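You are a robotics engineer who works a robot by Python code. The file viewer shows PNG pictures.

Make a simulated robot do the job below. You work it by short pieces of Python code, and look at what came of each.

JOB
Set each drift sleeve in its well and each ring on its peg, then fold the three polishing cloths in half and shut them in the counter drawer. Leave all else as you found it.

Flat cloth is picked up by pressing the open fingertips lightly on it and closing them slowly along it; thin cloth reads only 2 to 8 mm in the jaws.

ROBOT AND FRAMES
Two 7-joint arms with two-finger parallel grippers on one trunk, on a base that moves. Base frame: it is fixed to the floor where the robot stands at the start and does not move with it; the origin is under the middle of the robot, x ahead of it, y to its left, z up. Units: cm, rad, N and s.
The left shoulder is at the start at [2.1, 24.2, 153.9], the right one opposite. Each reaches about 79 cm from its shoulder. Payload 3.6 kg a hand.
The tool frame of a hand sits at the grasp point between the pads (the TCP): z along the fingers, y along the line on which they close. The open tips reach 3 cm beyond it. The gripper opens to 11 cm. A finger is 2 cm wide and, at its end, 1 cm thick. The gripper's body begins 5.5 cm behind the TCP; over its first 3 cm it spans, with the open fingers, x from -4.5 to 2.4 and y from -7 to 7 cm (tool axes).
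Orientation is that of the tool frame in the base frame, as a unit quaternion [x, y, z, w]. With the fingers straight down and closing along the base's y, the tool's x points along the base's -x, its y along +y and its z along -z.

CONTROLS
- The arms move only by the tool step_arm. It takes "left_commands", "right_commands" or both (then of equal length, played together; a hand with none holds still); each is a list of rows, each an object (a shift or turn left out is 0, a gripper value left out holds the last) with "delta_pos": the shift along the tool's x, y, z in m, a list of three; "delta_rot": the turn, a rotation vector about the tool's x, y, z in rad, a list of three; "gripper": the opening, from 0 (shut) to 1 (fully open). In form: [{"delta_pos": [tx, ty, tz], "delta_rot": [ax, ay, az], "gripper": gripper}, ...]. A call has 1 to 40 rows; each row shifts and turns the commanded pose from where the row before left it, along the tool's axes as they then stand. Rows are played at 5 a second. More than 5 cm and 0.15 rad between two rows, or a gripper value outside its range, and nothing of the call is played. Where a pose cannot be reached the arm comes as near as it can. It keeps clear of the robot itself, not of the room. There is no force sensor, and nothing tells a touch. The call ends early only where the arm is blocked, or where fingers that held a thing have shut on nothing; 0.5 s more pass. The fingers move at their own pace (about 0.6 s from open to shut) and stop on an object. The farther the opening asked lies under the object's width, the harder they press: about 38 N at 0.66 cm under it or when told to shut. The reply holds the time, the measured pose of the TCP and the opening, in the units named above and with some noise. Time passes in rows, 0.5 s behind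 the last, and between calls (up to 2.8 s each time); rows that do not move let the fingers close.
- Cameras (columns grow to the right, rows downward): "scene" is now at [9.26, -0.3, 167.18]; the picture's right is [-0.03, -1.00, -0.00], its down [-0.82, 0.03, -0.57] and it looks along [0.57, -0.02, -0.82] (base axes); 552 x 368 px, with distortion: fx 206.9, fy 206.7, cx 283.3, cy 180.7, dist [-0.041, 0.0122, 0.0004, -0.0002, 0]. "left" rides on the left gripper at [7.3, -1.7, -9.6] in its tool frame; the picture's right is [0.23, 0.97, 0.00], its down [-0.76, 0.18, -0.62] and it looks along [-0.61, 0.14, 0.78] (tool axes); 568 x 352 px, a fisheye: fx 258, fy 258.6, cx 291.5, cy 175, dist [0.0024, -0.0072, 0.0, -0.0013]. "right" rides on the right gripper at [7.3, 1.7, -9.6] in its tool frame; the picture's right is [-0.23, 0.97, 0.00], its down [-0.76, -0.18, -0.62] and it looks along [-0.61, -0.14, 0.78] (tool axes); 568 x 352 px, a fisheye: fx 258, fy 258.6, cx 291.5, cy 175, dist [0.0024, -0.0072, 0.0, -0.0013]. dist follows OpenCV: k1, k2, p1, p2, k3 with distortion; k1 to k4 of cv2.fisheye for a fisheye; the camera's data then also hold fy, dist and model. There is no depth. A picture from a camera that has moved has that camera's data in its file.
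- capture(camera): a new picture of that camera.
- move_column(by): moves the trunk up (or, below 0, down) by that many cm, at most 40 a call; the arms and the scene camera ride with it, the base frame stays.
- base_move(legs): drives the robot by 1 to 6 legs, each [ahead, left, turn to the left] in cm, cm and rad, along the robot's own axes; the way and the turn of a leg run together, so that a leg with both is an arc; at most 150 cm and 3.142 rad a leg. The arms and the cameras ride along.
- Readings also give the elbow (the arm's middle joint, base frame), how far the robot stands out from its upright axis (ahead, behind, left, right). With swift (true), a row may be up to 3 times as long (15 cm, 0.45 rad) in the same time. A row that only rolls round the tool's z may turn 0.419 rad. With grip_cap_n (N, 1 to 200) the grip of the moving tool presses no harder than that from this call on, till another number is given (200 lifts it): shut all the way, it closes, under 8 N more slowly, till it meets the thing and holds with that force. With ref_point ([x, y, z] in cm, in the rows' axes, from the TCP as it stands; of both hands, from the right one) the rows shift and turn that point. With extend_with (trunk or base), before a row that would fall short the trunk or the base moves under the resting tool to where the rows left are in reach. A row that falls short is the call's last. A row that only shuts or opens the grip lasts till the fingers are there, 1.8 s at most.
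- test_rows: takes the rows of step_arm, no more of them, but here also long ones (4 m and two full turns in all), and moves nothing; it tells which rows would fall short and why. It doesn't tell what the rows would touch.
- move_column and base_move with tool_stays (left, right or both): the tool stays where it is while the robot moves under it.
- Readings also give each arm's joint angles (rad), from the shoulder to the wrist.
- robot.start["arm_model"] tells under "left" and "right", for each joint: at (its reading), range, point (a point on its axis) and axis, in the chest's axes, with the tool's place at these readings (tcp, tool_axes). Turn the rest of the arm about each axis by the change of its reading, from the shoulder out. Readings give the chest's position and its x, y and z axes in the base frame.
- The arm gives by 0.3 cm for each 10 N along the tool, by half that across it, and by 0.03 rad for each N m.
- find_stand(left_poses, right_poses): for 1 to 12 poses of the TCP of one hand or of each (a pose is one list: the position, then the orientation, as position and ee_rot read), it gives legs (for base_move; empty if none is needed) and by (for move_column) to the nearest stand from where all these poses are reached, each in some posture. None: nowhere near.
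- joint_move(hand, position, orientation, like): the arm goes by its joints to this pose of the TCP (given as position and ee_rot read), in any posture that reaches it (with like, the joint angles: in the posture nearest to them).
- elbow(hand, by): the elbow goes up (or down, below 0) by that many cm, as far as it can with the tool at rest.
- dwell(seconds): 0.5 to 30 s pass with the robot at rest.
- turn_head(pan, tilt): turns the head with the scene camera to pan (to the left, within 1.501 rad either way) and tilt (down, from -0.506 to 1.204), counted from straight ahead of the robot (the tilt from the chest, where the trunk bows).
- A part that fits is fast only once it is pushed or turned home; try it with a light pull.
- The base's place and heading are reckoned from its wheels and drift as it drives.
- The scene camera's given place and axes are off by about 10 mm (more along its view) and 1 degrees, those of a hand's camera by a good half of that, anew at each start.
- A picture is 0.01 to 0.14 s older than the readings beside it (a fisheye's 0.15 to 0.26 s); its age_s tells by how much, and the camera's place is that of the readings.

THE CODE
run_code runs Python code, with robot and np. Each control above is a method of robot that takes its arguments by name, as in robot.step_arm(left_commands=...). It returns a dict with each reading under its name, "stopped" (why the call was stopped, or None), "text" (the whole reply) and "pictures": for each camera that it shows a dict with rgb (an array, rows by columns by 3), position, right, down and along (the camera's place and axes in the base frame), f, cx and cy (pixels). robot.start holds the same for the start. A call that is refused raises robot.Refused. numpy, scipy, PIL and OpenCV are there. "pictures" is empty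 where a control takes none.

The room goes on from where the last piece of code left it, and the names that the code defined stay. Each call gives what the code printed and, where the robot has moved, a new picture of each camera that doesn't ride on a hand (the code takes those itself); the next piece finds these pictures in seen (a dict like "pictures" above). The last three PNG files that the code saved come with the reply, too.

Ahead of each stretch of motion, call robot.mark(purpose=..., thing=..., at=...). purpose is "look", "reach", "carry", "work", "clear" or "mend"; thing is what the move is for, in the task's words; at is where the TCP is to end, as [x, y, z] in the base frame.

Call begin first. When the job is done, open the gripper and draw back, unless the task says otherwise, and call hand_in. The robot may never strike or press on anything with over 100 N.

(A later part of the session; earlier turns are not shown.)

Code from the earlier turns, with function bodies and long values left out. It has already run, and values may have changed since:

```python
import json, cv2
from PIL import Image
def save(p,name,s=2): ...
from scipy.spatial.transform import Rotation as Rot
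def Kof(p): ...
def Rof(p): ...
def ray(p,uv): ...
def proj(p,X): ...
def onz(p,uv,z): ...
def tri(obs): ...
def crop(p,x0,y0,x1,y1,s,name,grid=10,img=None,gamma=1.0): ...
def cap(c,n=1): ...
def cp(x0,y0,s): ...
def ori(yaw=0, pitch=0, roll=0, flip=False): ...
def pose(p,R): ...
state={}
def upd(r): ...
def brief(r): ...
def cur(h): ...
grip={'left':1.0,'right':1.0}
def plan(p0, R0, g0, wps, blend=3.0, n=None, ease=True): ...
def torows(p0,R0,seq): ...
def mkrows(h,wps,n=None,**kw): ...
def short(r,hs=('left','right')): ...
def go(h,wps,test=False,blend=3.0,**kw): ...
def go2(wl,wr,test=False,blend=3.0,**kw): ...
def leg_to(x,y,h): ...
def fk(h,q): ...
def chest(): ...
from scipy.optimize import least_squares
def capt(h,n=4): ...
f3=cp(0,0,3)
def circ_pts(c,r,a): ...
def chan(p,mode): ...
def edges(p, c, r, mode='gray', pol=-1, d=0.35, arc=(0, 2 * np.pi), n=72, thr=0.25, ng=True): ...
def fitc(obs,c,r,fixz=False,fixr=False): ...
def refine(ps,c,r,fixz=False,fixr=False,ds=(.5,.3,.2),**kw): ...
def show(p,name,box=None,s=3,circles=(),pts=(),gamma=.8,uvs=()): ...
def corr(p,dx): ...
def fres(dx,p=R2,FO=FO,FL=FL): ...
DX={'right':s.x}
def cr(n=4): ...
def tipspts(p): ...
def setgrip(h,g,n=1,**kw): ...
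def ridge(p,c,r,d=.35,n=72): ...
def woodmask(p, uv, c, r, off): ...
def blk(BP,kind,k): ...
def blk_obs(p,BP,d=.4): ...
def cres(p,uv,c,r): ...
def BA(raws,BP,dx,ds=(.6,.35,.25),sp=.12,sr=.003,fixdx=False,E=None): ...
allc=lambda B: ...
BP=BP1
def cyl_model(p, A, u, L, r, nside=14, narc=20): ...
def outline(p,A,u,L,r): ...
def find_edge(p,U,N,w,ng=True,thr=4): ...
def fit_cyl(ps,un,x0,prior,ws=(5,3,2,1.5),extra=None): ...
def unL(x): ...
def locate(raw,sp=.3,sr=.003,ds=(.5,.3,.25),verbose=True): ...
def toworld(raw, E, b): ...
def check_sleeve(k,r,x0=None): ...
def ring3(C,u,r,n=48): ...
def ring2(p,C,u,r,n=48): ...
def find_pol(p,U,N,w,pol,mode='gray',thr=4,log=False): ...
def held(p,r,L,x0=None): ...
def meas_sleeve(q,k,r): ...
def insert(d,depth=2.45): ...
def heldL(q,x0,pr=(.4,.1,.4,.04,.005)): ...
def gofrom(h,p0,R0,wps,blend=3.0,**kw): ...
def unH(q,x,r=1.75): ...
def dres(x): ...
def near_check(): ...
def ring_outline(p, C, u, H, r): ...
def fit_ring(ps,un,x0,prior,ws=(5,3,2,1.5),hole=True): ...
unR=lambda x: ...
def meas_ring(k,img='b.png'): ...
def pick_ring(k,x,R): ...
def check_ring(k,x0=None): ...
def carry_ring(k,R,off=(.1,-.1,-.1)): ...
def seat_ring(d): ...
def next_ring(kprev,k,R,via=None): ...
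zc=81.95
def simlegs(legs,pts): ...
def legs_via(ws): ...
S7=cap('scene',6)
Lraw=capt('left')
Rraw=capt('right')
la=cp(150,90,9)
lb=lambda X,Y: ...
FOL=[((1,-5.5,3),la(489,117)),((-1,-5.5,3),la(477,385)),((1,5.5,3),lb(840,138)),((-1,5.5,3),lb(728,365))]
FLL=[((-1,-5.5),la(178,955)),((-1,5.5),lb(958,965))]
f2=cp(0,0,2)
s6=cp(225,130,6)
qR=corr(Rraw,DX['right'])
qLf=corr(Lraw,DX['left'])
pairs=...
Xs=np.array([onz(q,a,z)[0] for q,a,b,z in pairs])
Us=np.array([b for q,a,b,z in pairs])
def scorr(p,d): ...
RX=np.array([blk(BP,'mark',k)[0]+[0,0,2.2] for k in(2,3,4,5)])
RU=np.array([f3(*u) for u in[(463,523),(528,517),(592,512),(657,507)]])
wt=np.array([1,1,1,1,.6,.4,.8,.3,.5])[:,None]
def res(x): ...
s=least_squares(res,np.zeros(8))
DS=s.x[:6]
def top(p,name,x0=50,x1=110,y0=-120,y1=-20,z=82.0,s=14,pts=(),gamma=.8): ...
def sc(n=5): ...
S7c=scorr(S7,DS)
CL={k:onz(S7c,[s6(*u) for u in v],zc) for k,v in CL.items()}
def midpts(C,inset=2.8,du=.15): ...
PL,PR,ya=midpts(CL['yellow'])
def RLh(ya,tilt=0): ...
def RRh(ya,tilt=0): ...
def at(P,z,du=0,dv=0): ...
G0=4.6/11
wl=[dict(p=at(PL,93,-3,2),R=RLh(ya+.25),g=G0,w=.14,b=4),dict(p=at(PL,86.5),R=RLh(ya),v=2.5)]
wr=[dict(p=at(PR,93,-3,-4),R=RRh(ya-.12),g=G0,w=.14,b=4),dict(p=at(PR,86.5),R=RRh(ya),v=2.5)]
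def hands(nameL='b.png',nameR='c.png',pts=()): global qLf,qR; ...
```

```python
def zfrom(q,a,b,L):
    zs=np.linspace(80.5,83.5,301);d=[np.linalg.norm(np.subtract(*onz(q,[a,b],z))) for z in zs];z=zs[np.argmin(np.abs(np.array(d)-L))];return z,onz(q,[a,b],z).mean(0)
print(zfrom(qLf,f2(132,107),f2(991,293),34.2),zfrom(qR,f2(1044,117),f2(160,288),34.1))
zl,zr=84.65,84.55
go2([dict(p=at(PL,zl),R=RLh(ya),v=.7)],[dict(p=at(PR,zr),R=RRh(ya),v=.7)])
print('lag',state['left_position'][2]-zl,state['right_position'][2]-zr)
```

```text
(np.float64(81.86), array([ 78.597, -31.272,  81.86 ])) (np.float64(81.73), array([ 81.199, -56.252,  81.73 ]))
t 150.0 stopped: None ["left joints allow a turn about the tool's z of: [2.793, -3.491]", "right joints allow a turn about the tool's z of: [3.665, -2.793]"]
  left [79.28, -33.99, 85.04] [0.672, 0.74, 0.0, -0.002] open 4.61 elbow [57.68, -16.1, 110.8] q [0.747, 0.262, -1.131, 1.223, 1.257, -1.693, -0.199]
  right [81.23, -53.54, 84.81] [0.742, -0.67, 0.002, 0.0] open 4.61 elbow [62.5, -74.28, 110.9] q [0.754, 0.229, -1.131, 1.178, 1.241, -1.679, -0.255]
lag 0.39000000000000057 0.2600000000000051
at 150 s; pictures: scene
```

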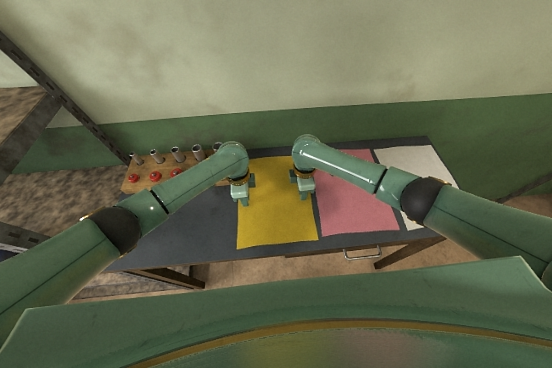

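```python
CMD={'left':(at(PL,zl),RLh(ya)),'right':(at(PR,zr),RRh(ya))}
def sync():
    for h in CMD: CMD[h]=cur(h)
def mv(wl=None,wr=None,blend=3.0,ease=True,**kw):
    W={'left':wl,'right':wr};hs=[h for h in W if W[h]]
    n=max(len(plan(*CMD[h],grip[h],W[h],blend=blend,ease=ease)) for h in hs);a={};seqs={}
    for h in hs:
        seqs[h]=plan(*CMD[h],grip[h],W[h],blend=blend,n=n,ease=ease);a[h+'_commands']=torows(*CMD[h],seqs[h])
    r=upd(robot.step_arm(**a,**kw))
    for h in hs: CMD[h]=seqs[h][-1][:2];grip[h]=seqs[h][-1][2]
    ex=[l for l in r['text'].split('\n') if not any(l.startswith(s) for s in('clock','left_','right_','trunk travel','robot x','stands','chest','head pan')) and 'allow a turn' not in l]
    print('t',r['clock'],'stopped:',r['stopped'],ex)
    for h in hs: print(' ',h,state[h+'_position'],'lag',np.array(state[h+'_position'])-CMD[h][0],'open',state[h+'_opening'],'elbow',state[h+'_elbow'])
    if r['stopped'] or ex: sync()
    return r
robot.mark(purpose='work',thing='pinch the yellow polishing cloth',at=[float(v) for v in at(PR,84.8)])
mv([dict(p=at(PL,zl+.12),g=0,t=8)],[dict(p=at(PR,zr),g=0,t=8)],ease=False,grip_cap_n=200)
hands()
```

```text
t 152.3 stopped: None []
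  left [79.27, -33.98, 85.05] lag [-0.026 -0.039  0.28 ] open 0.26 elbow [57.61, -15.89, 110.8]
  right [81.21, -53.46, 84.8] lag [-0.009  0.068  0.25 ] open 0.22 elbow [62.4, -74.4, 110.77]
at 152 s; pictures: scene, b.png, c.png
```

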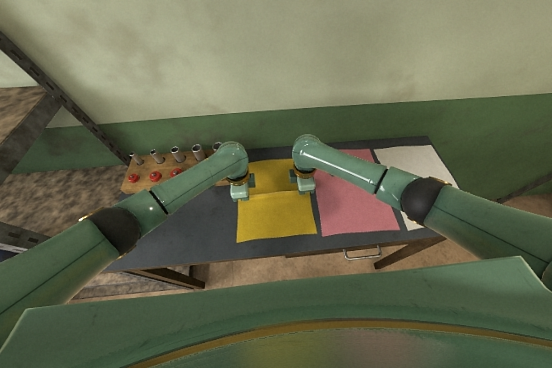

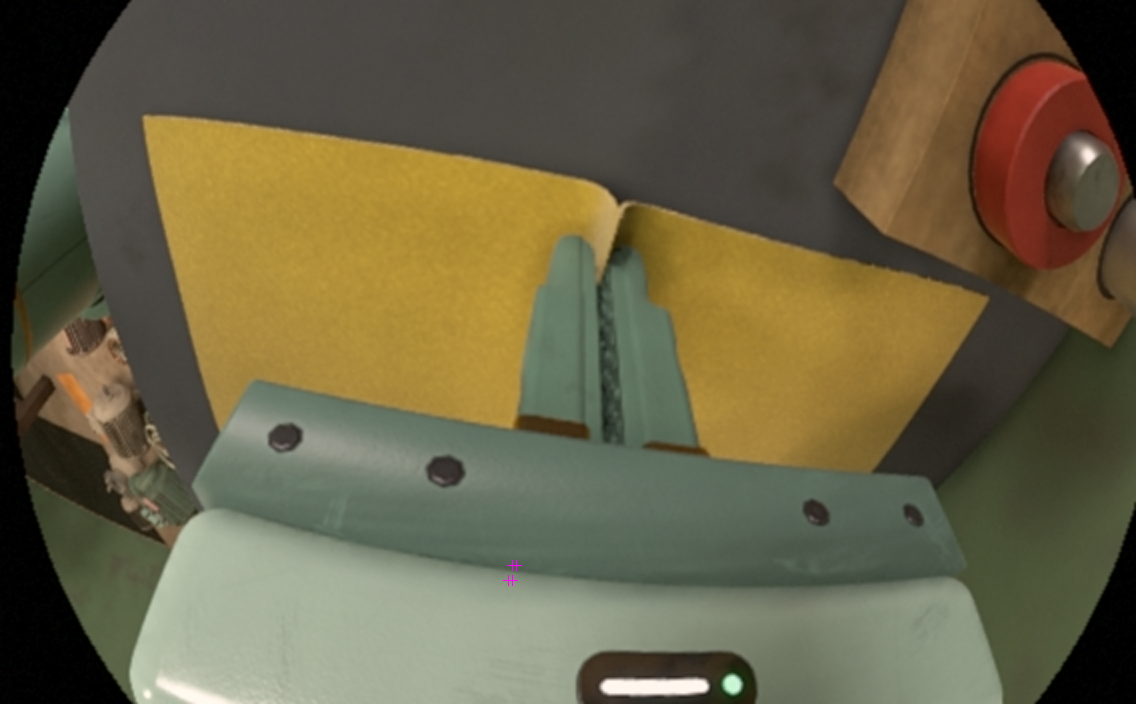

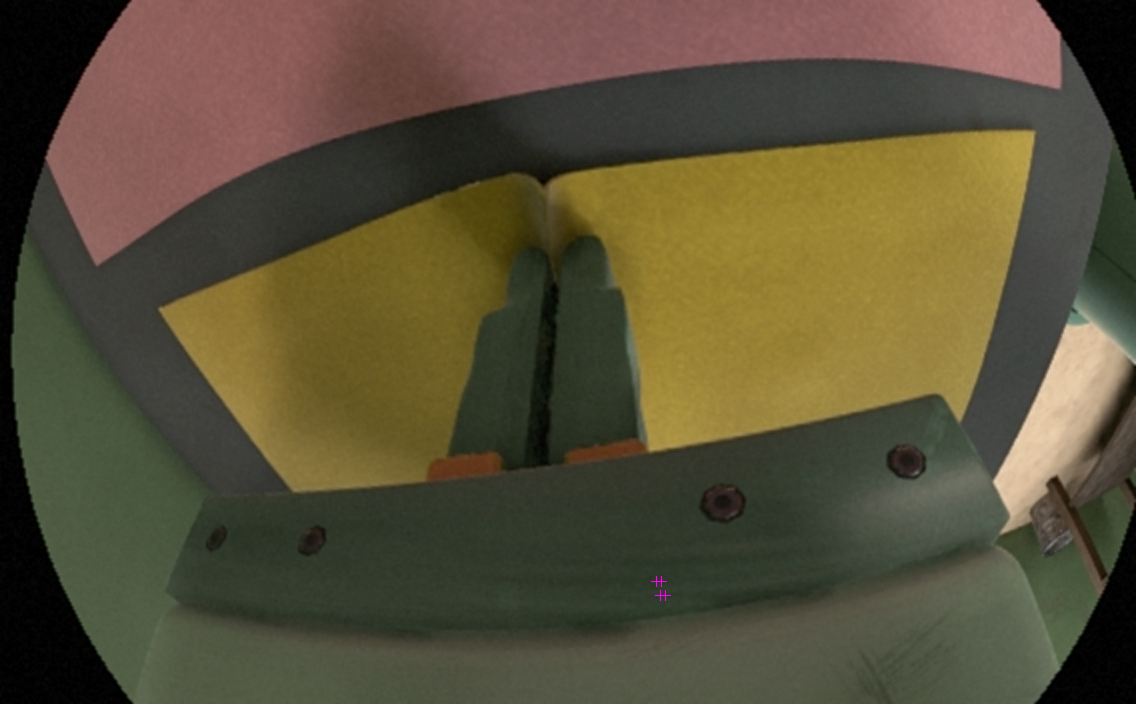

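```python
robot.mark(purpose='work',thing='fold the yellow polishing cloth',at=[float(v) for v in at(PR,85.5,-15)])
mv([dict(p=at(PL,101.2,.5),v=2.5)],[dict(p=at(PR,101,.5),v=2.5)])
hands();S=sc();crop(S,190,110,380,270,7,'a.png',grid=0)
```

```text
t 154.4 stopped: None []
  left [79.73, -33.85, 101.26] lag [-0.063  0.042  0.06 ] open 0.26 elbow [61.3, -11.72, 116.81]
  right [81.69, -53.47, 100.94] lag [-0.026  0.009 -0.06 ] open 0.22 elbow [66.4, -77.8, 116.2]
at 156 s; pictures: scene, b.png, c.png, a.png
```

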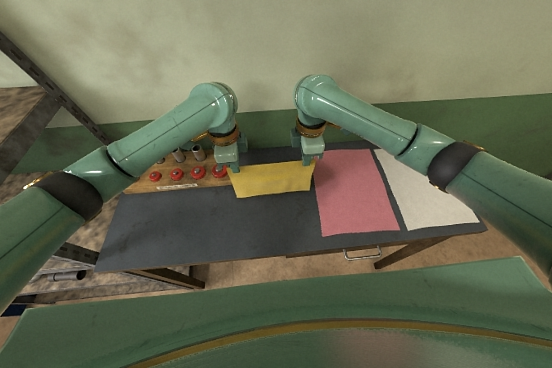

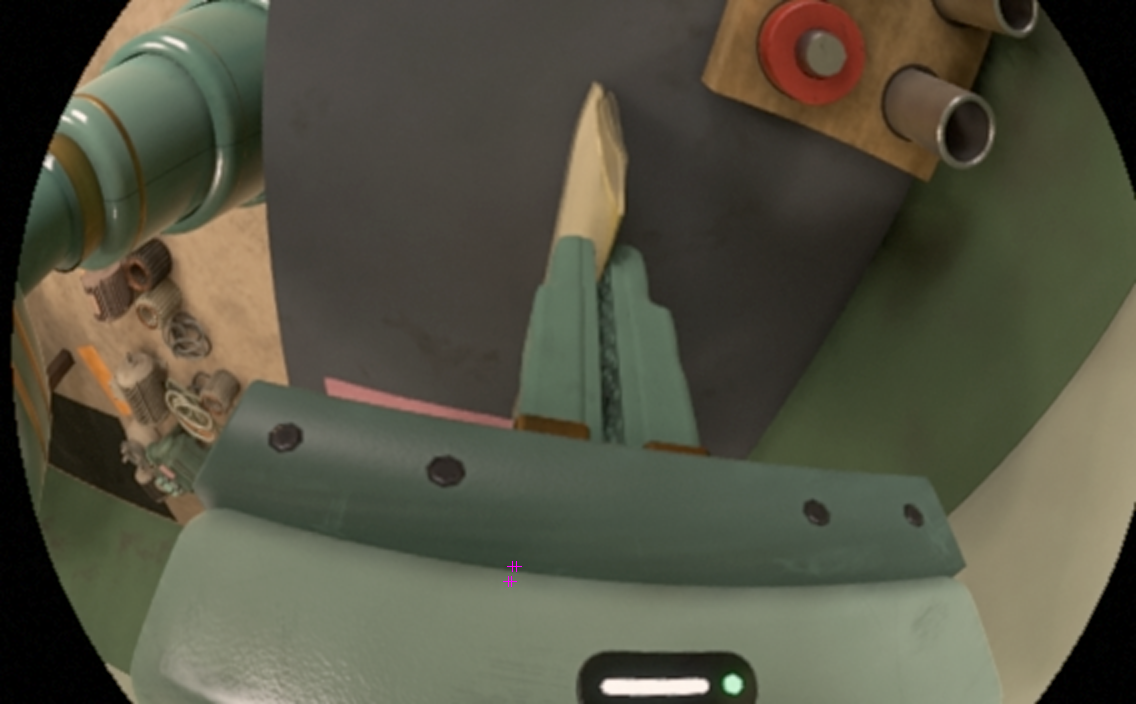

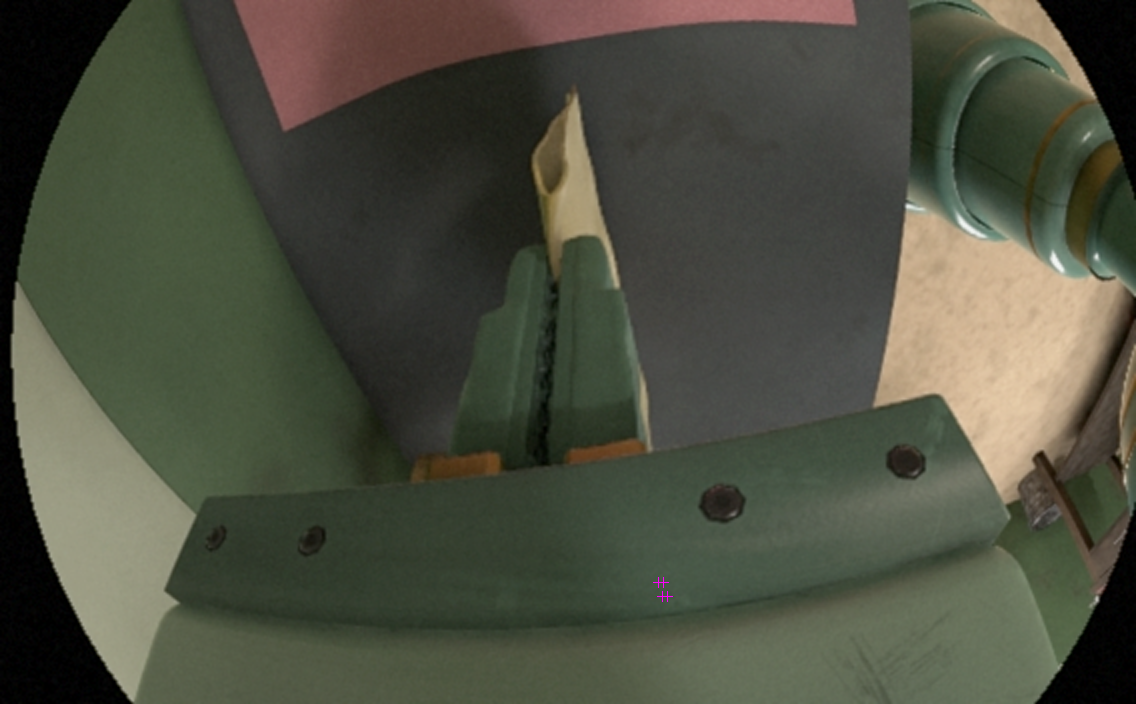

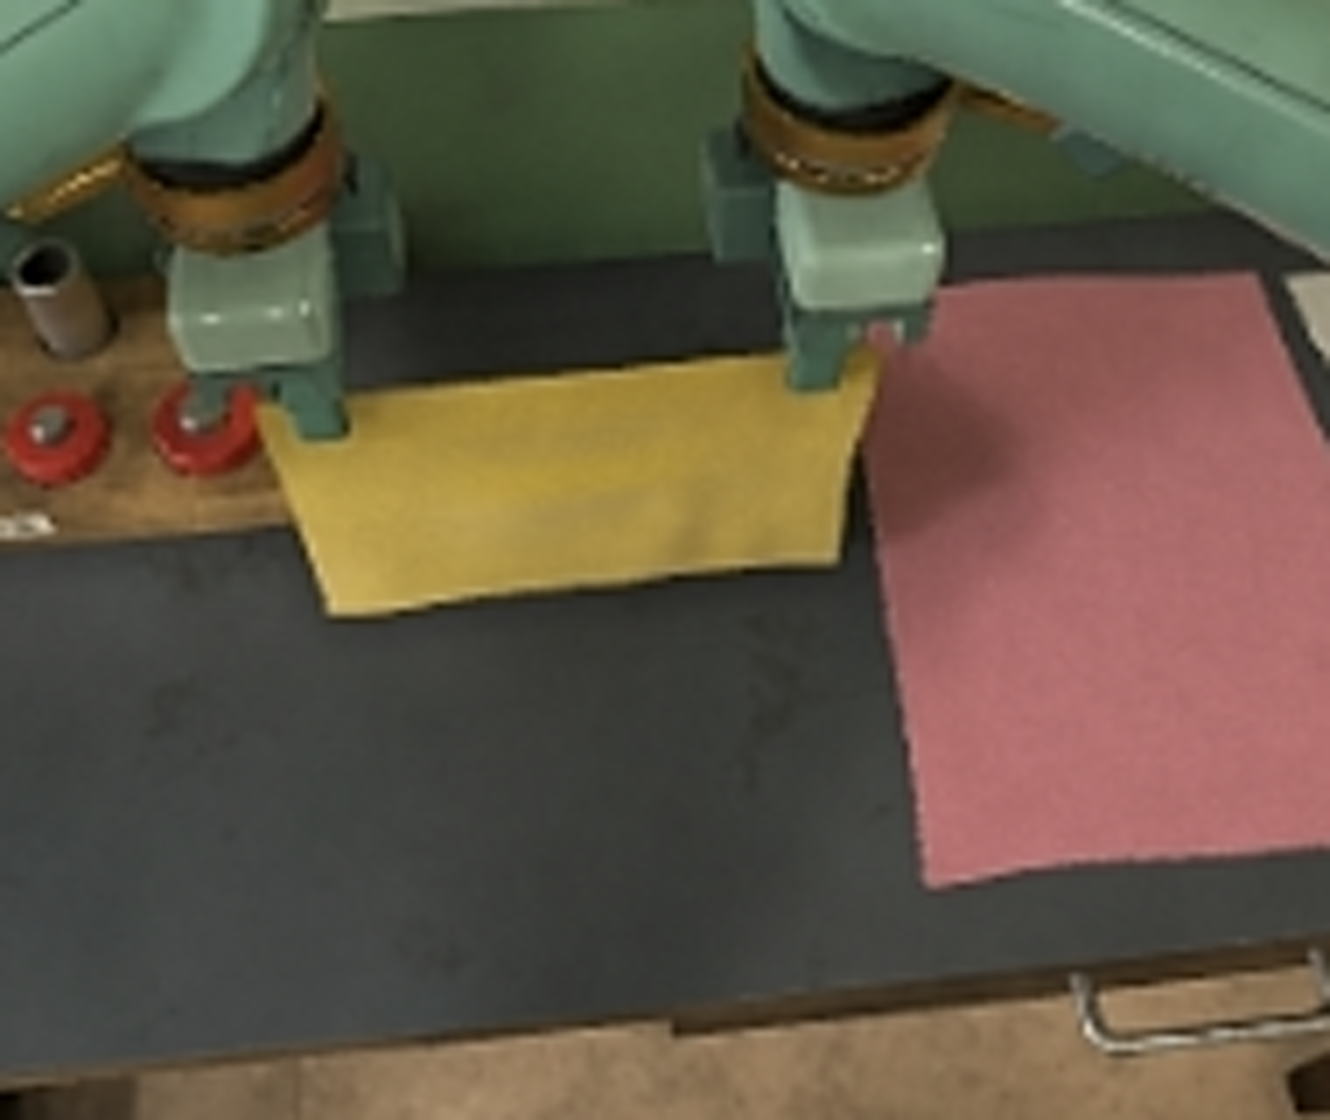

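```python
ZT=81.9
def tipwp(P,side,u,h,tilt,z0=ZT,dv=0,**kw):
    R=(RLh if side=='L' else RRh)(ya,tilt);return dict(p=at(P,z0+h,u,dv)-3*R[:,2],R=R,**kw)
def lay(P,side,z0,u0=0,tilt=.6): return [tipwp(P,side,u0-2.3,14.3,tilt*.1,z0,v=2.2),tipwp(P,side,u0-9,8,tilt*.5,z0,v=2.2),tipwp(P,side,u0-15.2,1.6,tilt,z0,v=2)]
mv(lay(PL,'L',82.0),lay(PR,'R',81.8))
hands();S=sc();crop(S,190,130,380,290,7,'a.png',grid=0)
```

```text
t 159.0 stopped: None []
  left [62.39, -35.59, 86.14] lag [-0.093  0.001  0.064] open 0.22 elbow [45.99, -8.8, 107.1]
  right [64.44, -55.08, 85.89] lag [0.035 0.098 0.014] open 0.22 elbow [51.32, -84.4, 106.99]
at 159 s; pictures: scene, b.png, c.png, a.png
```

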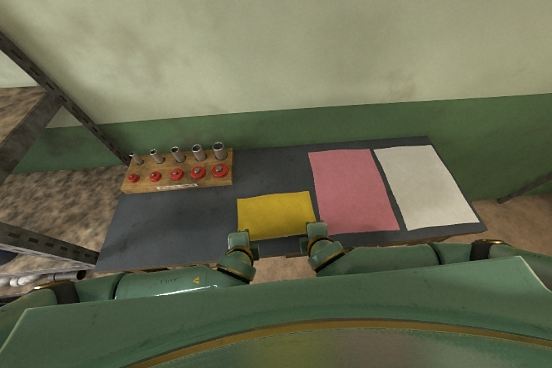

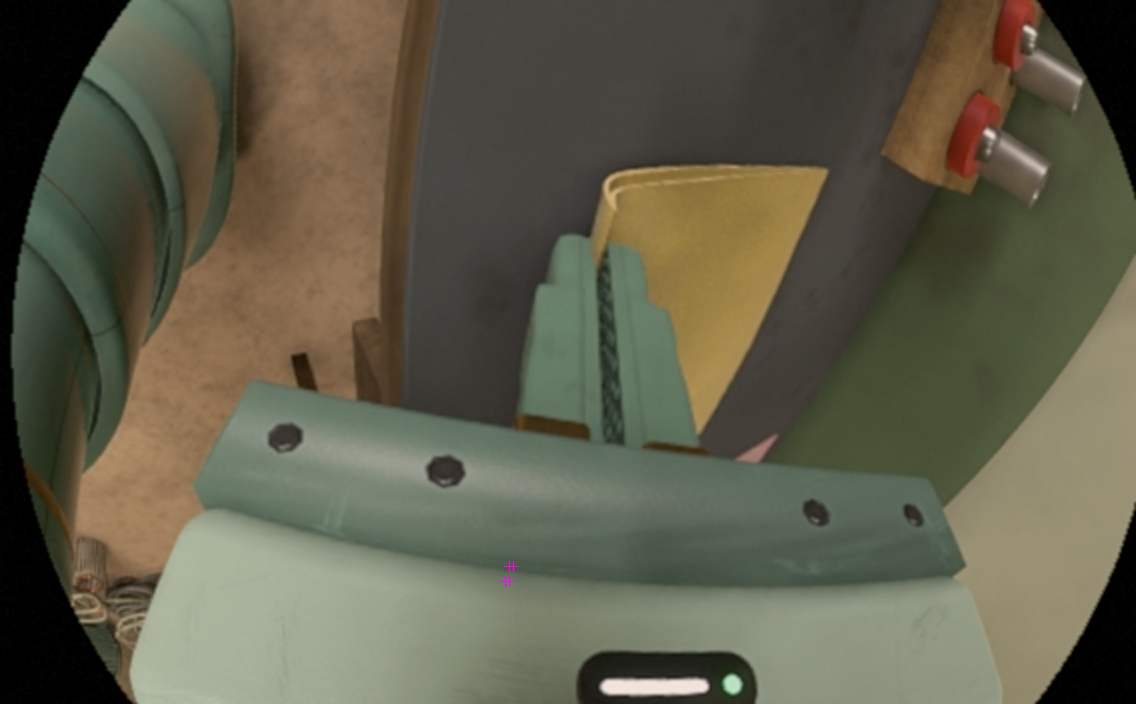

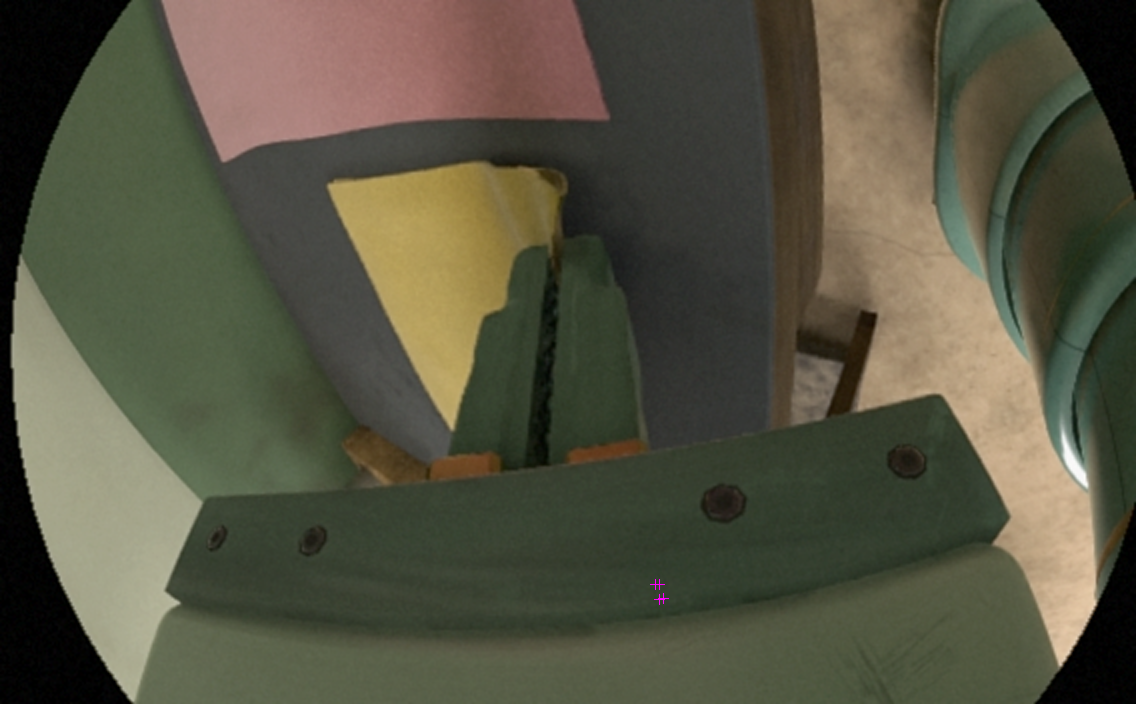

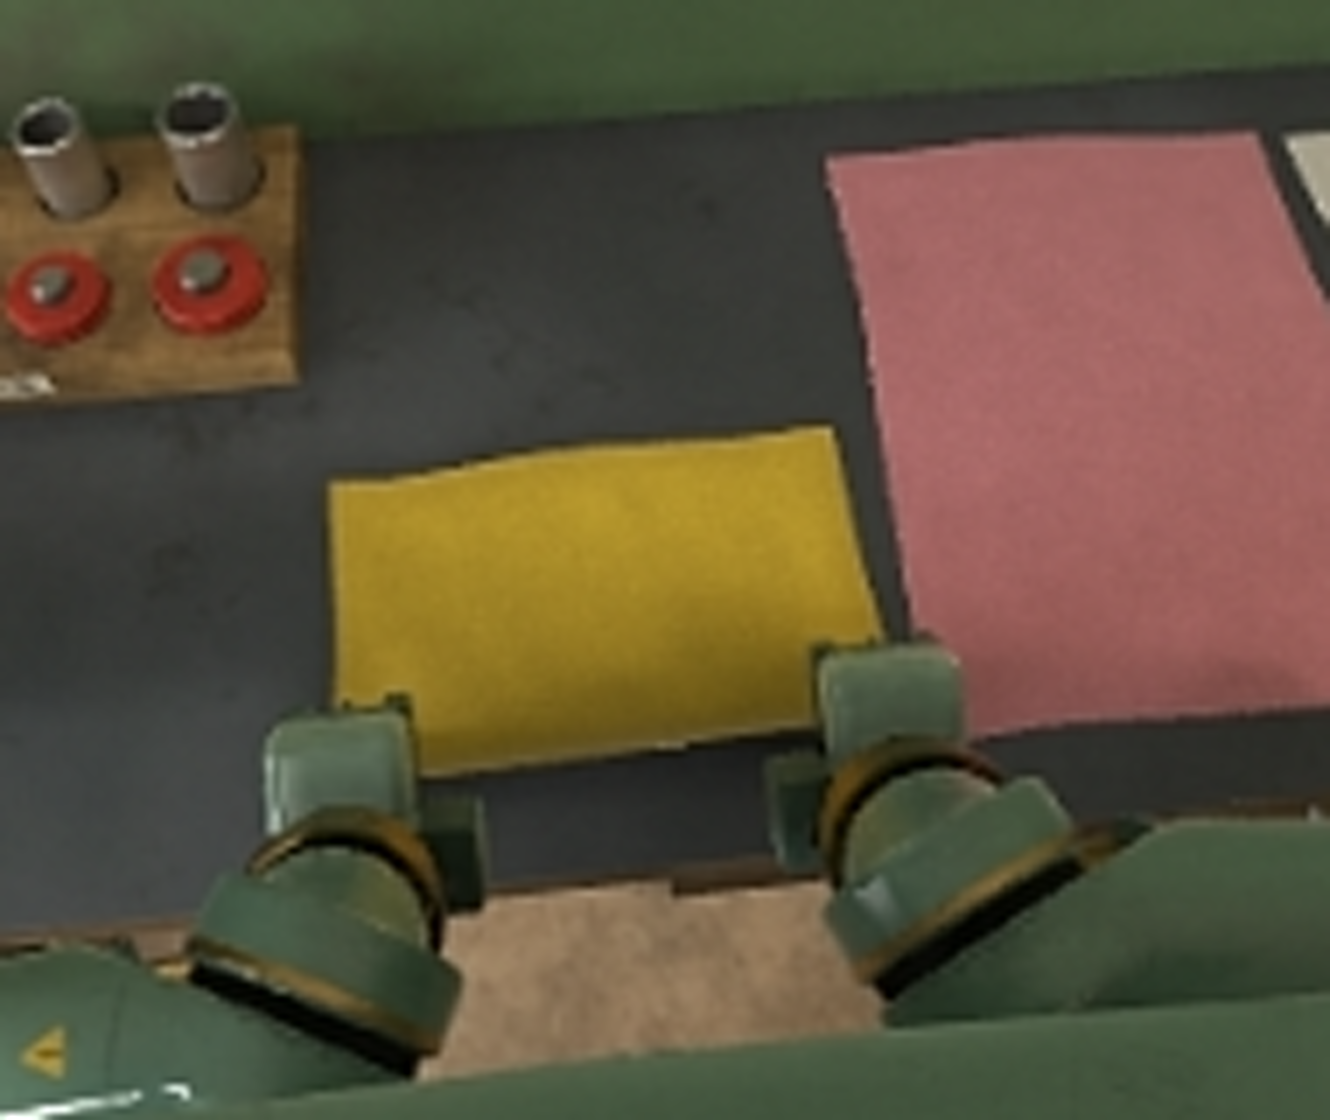

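```python
robot.mark(purpose='clear',thing='yellow polishing cloth',at=[float(v) for v in at(PR,92,-4)])
def release(P,side,z0,u0=0,tilt=.6):
    return [tipwp(P,side,u0-15.4,1.7,tilt,z0,g=2.2/11,t=2,b=0),tipwp(P,side,u0-18.2,2.6,tilt,z0,v=1.5,b=1.5),tipwp(P,side,u0-17.5,7.5,tilt*.6,z0,v=3,g=G0,b=3)]
mv(release(PL,'L',82.0)+[tipwp(PL,'L',-4,8,0,82,v=4)],release(PR,'R',81.8)+[tipwp(PR,'R',-4,8,0,81.8,v=4)])
hands();S=sc();top(S,'a.png')
```

```text
t 161.8 stopped: None []
  left [75.21, -34.38, 93.13] lag [-0.105 -0.049  0.13 ] open 4.64 elbow [56.21, -12.5, 111.01]
  right [77.15, -53.94, 92.84] lag [-0.088 -0.021  0.04 ] open 4.64 elbow [61.21, -78.08, 110.59]
at 162 s; pictures: scene, b.png, c.png, a.png
```

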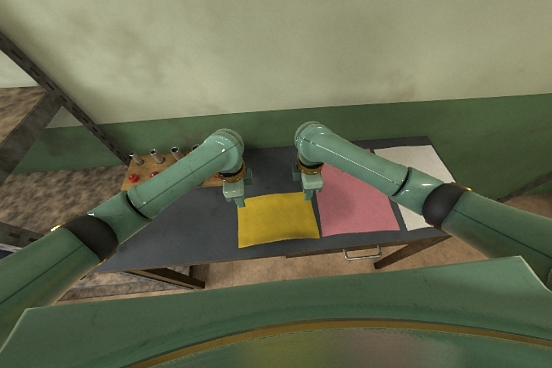

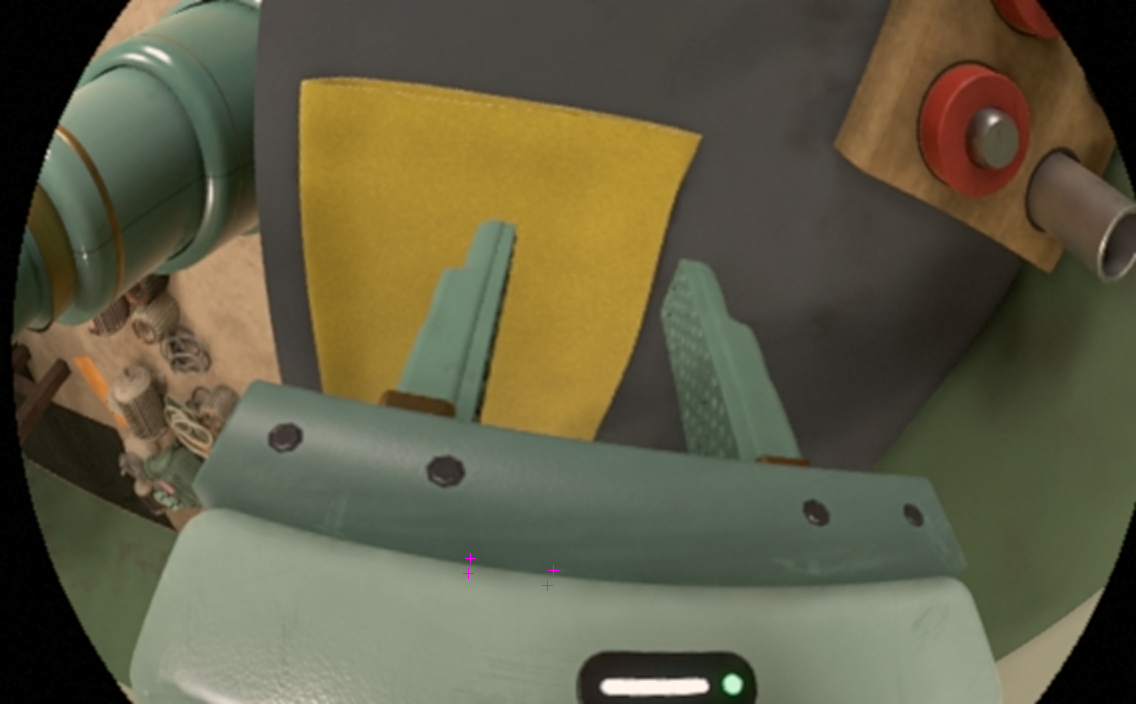

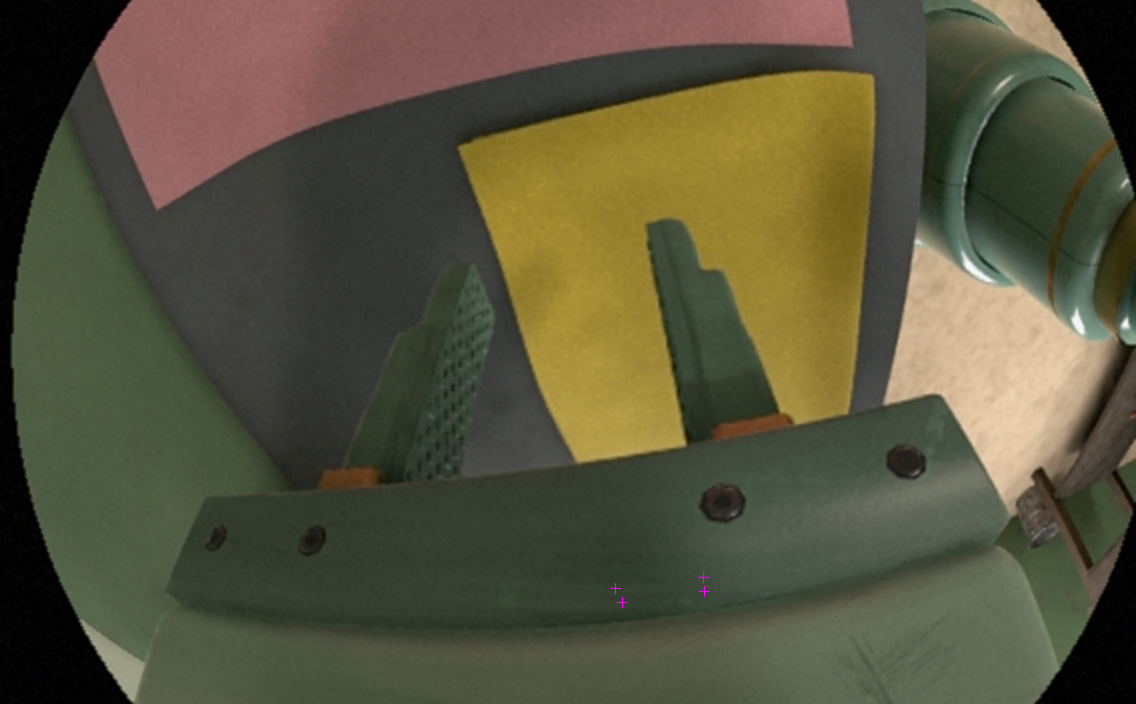

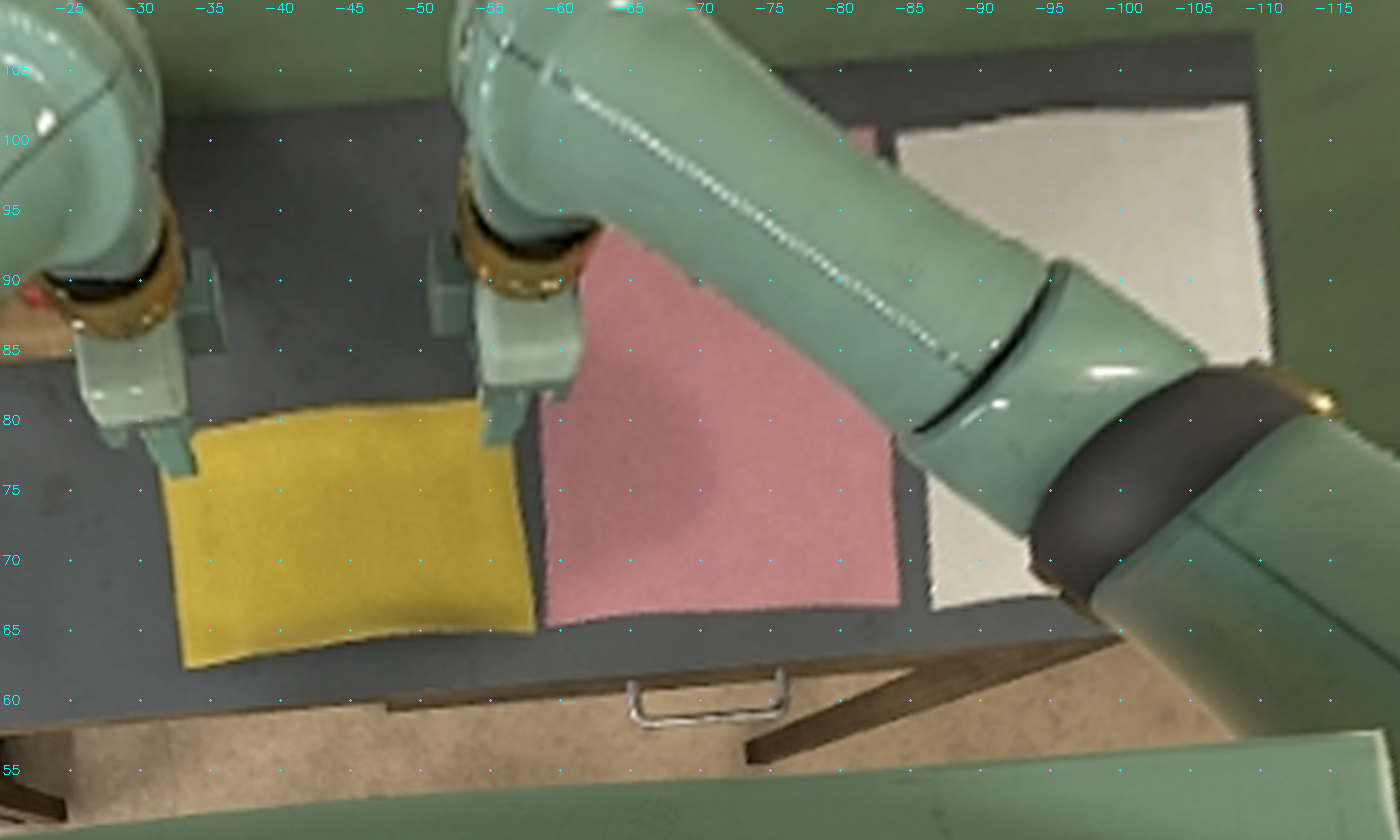

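```python
print(onz(qLf,[f2(*u) for u in[(150,285),(110,320),(155,315),(185,335),(135,375),(190,400),(215,390),(85,365),(60,365),(30,345)]],0))
print(onz(qR,[f2(*u) for u in[(1040,470),(1025,495),(1100,480)]],0))
crop(qLf,0,120,150,280,7,'a.png',gamma=.7)
```

```text
[[ -35.006 -124.679    0.   ]
 [ -61.941 -146.564    0.   ]
 [ -35.585 -136.611    0.   ]
 [ -23.034 -141.008    0.   ]
 [ -56.589 -171.5      0.   ]
 [ -28.618 -173.711    0.   ]
 [ -14.626 -162.942    0.   ]
 [ -91.06  -178.846    0.   ]
 [-114.172 -187.273    0.   ]
 [-138.463 -183.693   -0.   ]]
[[-122.338  122.668    0.   ]
 [-124.726  143.956    0.   ]
 [-212.396  161.928    0.   ]]
at 162 s; pictures: a.png
```

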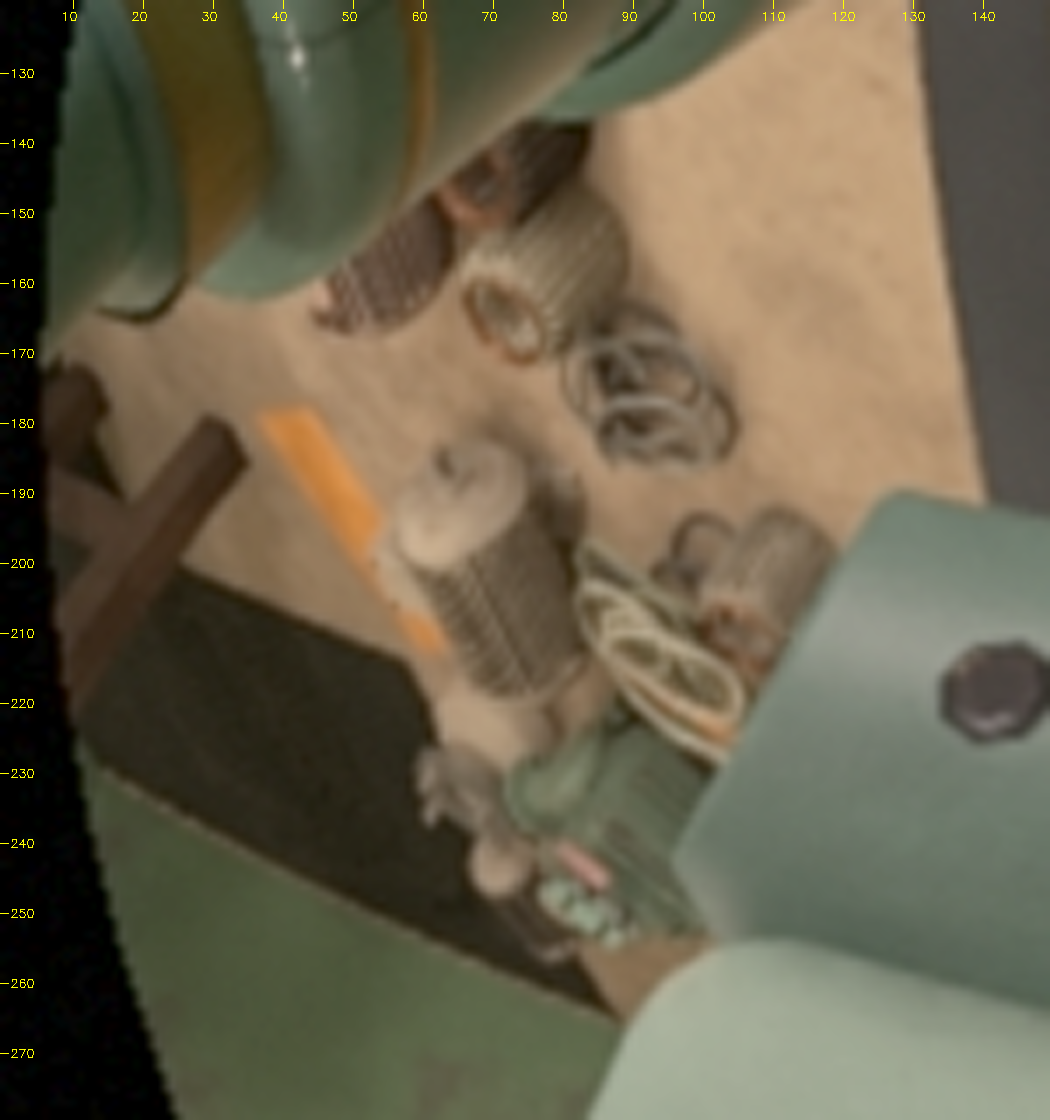

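```python
YEL=(PL.copy(),PR.copy(),ya)
PL,PR,ya=midpts(CL['pink']);print(PL,PR,ya)
robot.mark(purpose='reach',thing='pink polishing cloth',at=[float(v) for v in at(PR,84.8)])
x,y,h=state['robot x, y, heading'];dd=(PL+PR)/2-(YEL[0]+YEL[1])/2
r=upd(robot.base_move(legs=[leg_to(x+dd[0]-.5,y+dd[1],h)]));short(r);print(state['robot x, y, heading']);sync()
S=sc();top(S,'a.png',y0=-130,y1=-30,pts=list(CL['pink'])+list(CL['white']));hands(pts=list(CL['pink']))
```

```text
[ 82.692 -60.863  81.95 ] [ 83.858 -80.549  81.95 ] 0.05916430560891666
t 164.3 stopped: None []
  left [77.64, -62.19, 93.06] [0.672, 0.74, -0.003, 0.001] open 4.64 elbow [58.68, -40.2, 110.9] q [0.707, 0.38, -1.049, 1.655, 1.459, -2.072, 0.152]
  right [79.54, -81.8, 92.79] [0.739, -0.674, 0.0, -0.001] open 4.64 elbow [63.4, -105.81, 110.59] q [0.7, 0.346, -1.031, 1.62, 1.433, -2.082, 0.094]
[38.06, -75.16, 0.07]
at 164 s; pictures: scene, a.png, b.png, c.png
```

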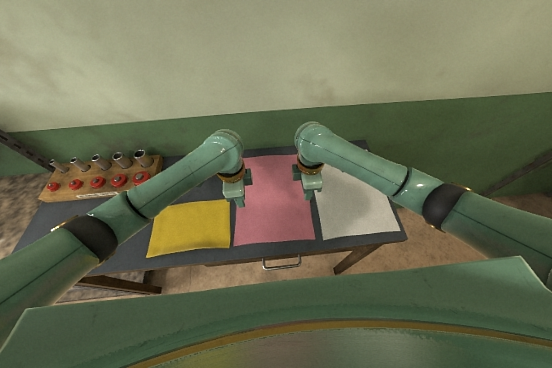

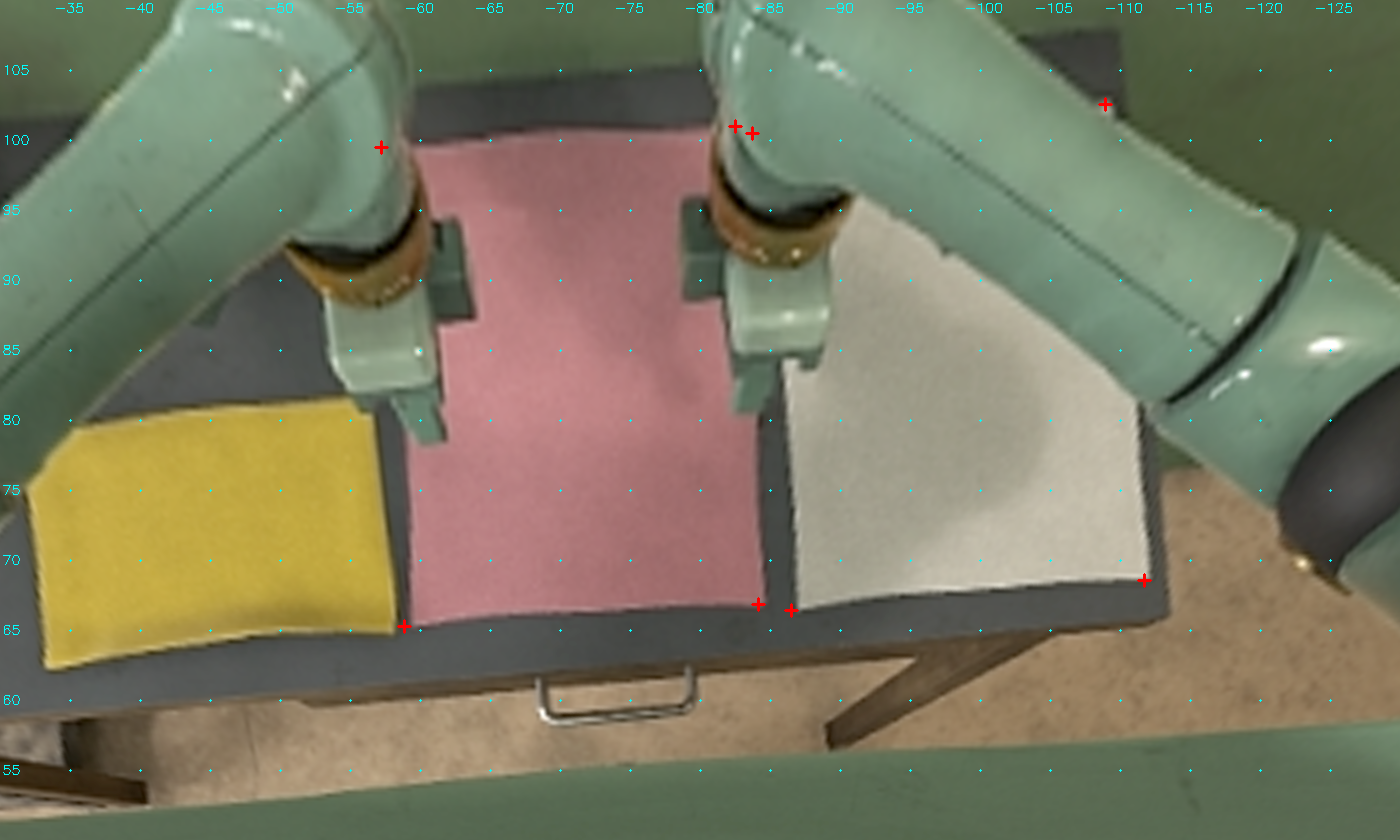

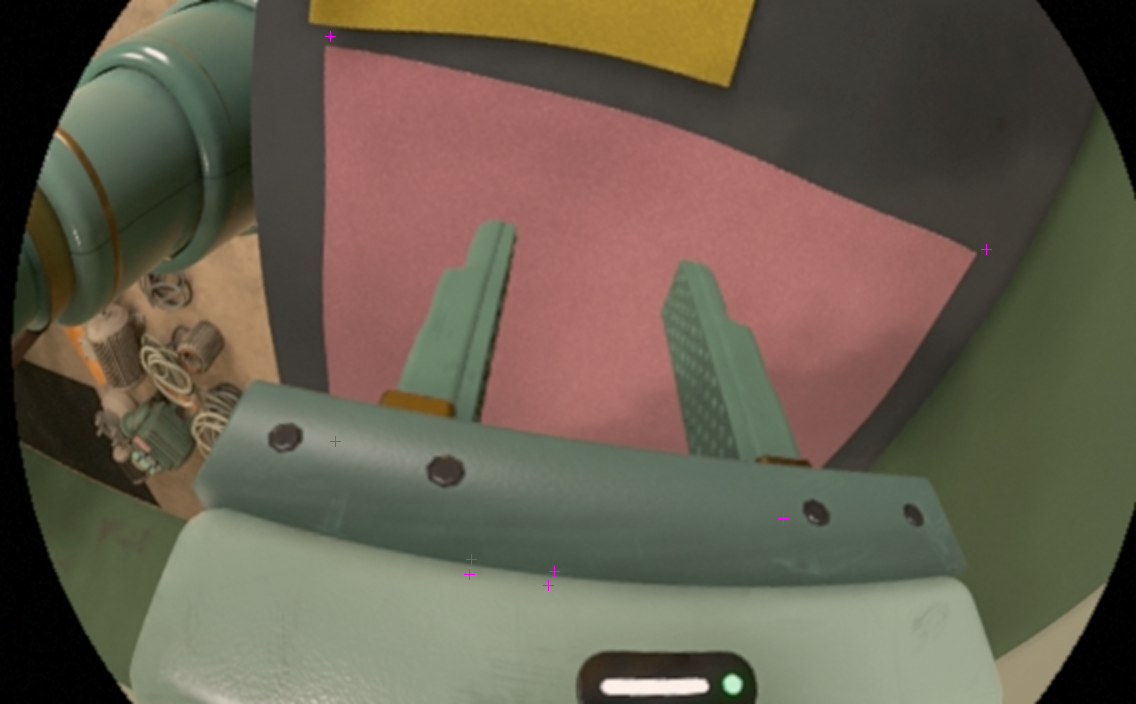

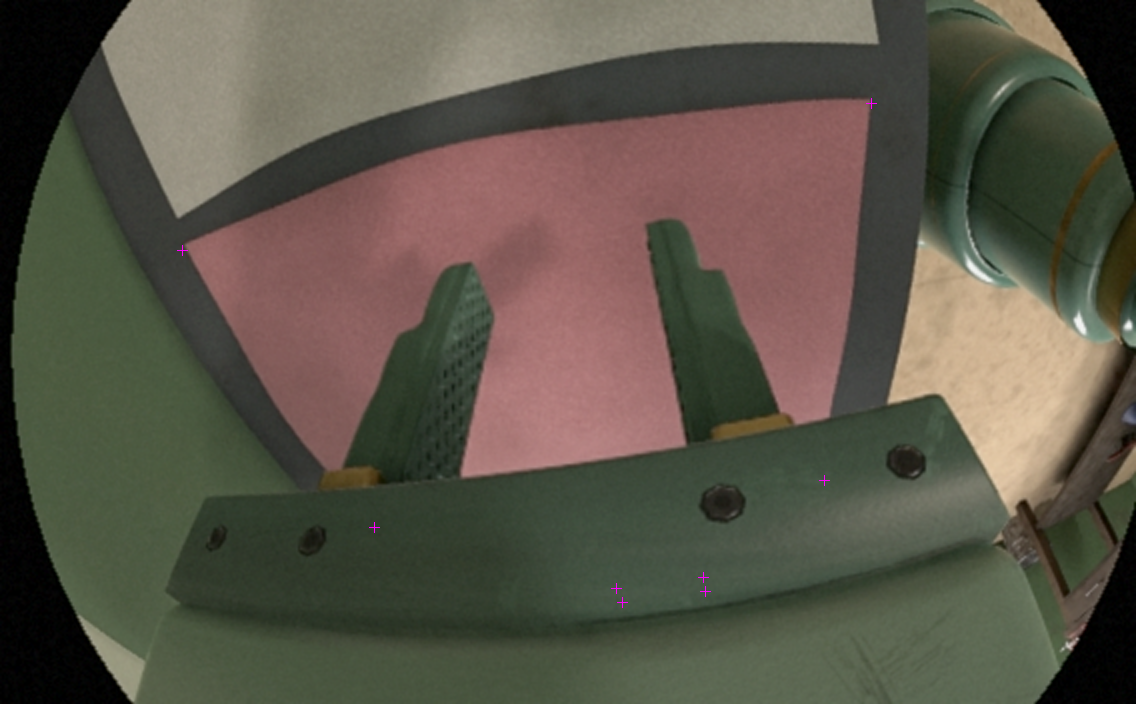

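```python
def corners(ln,lf,rn,rf):
    a=onz(qLf,[f2(*ln),f2(*lf)],81.9);b=onz(qR,[f2(*rn),f2(*rf)],81.78);return np.array([a[0],b[0],b[1],a[1]])
C=corners((325,45),(976,253),(871,99),(184,244));print(C,np.linalg.norm(C-np.roll(C,-1,0),axis=1))
PL,PR,ya=midpts(C,du=.25);print(PL,PR,ya)
def pinch(name):
    mv([dict(p=at(PL,86.6),R=RLh(ya),v=3,b=1.2),dict(p=at(PL,84.78),v=.8)],[dict(p=at(PR,86.4),R=RRh(ya),v=3,b=1.2),dict(p=at(PR,84.55),v=.8)])
    lg={h:state[h+'_position'][2]-CMD[h][0][2] for h in CMD}
    assert all(.1<v<.55 for v in lg.values()),lg
    robot.mark(purpose='work',thing='pinch the %s polishing cloth'%name,at=[float(v) for v in at(PR,84.8)])
    mv([dict(g=0,t=7)],[dict(g=0,t=7)],ease=False)
pinch('pink');hands()
```

```text
[[ 65.045 -59.322  81.9  ]
 [ 66.736 -84.302  81.78 ]
 [100.758 -82.821  81.78 ]
 [ 98.864 -57.761  81.9  ]] [25.037 34.054 25.132 33.855]
[ 82.404 -61.316  81.887] [ 83.796 -80.751  81.793] 0.07152325732492859
t 165.7 stopped: None []
  left [82.39, -61.26, 85.06] lag [-0.014  0.056  0.28 ] open 4.64 elbow [59.69, -44.39, 110.3]
  right [83.8, -80.63, 84.81] lag [0.004 0.121 0.26 ] open 4.64 elbow [64.0, -100.6, 110.21]
t 168.7 stopped: None []
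  left [82.4, -61.3, 85.06] lag [-0.004  0.016  0.28 ] open 0.26 elbow [59.7, -44.3, 110.3]
  right [83.75, -80.65, 84.81] lag [-0.046  0.101  0.26 ] open 0.22 elbow [63.91, -100.67, 110.11]
at 169 s; pictures: scene, b.png, c.png
```

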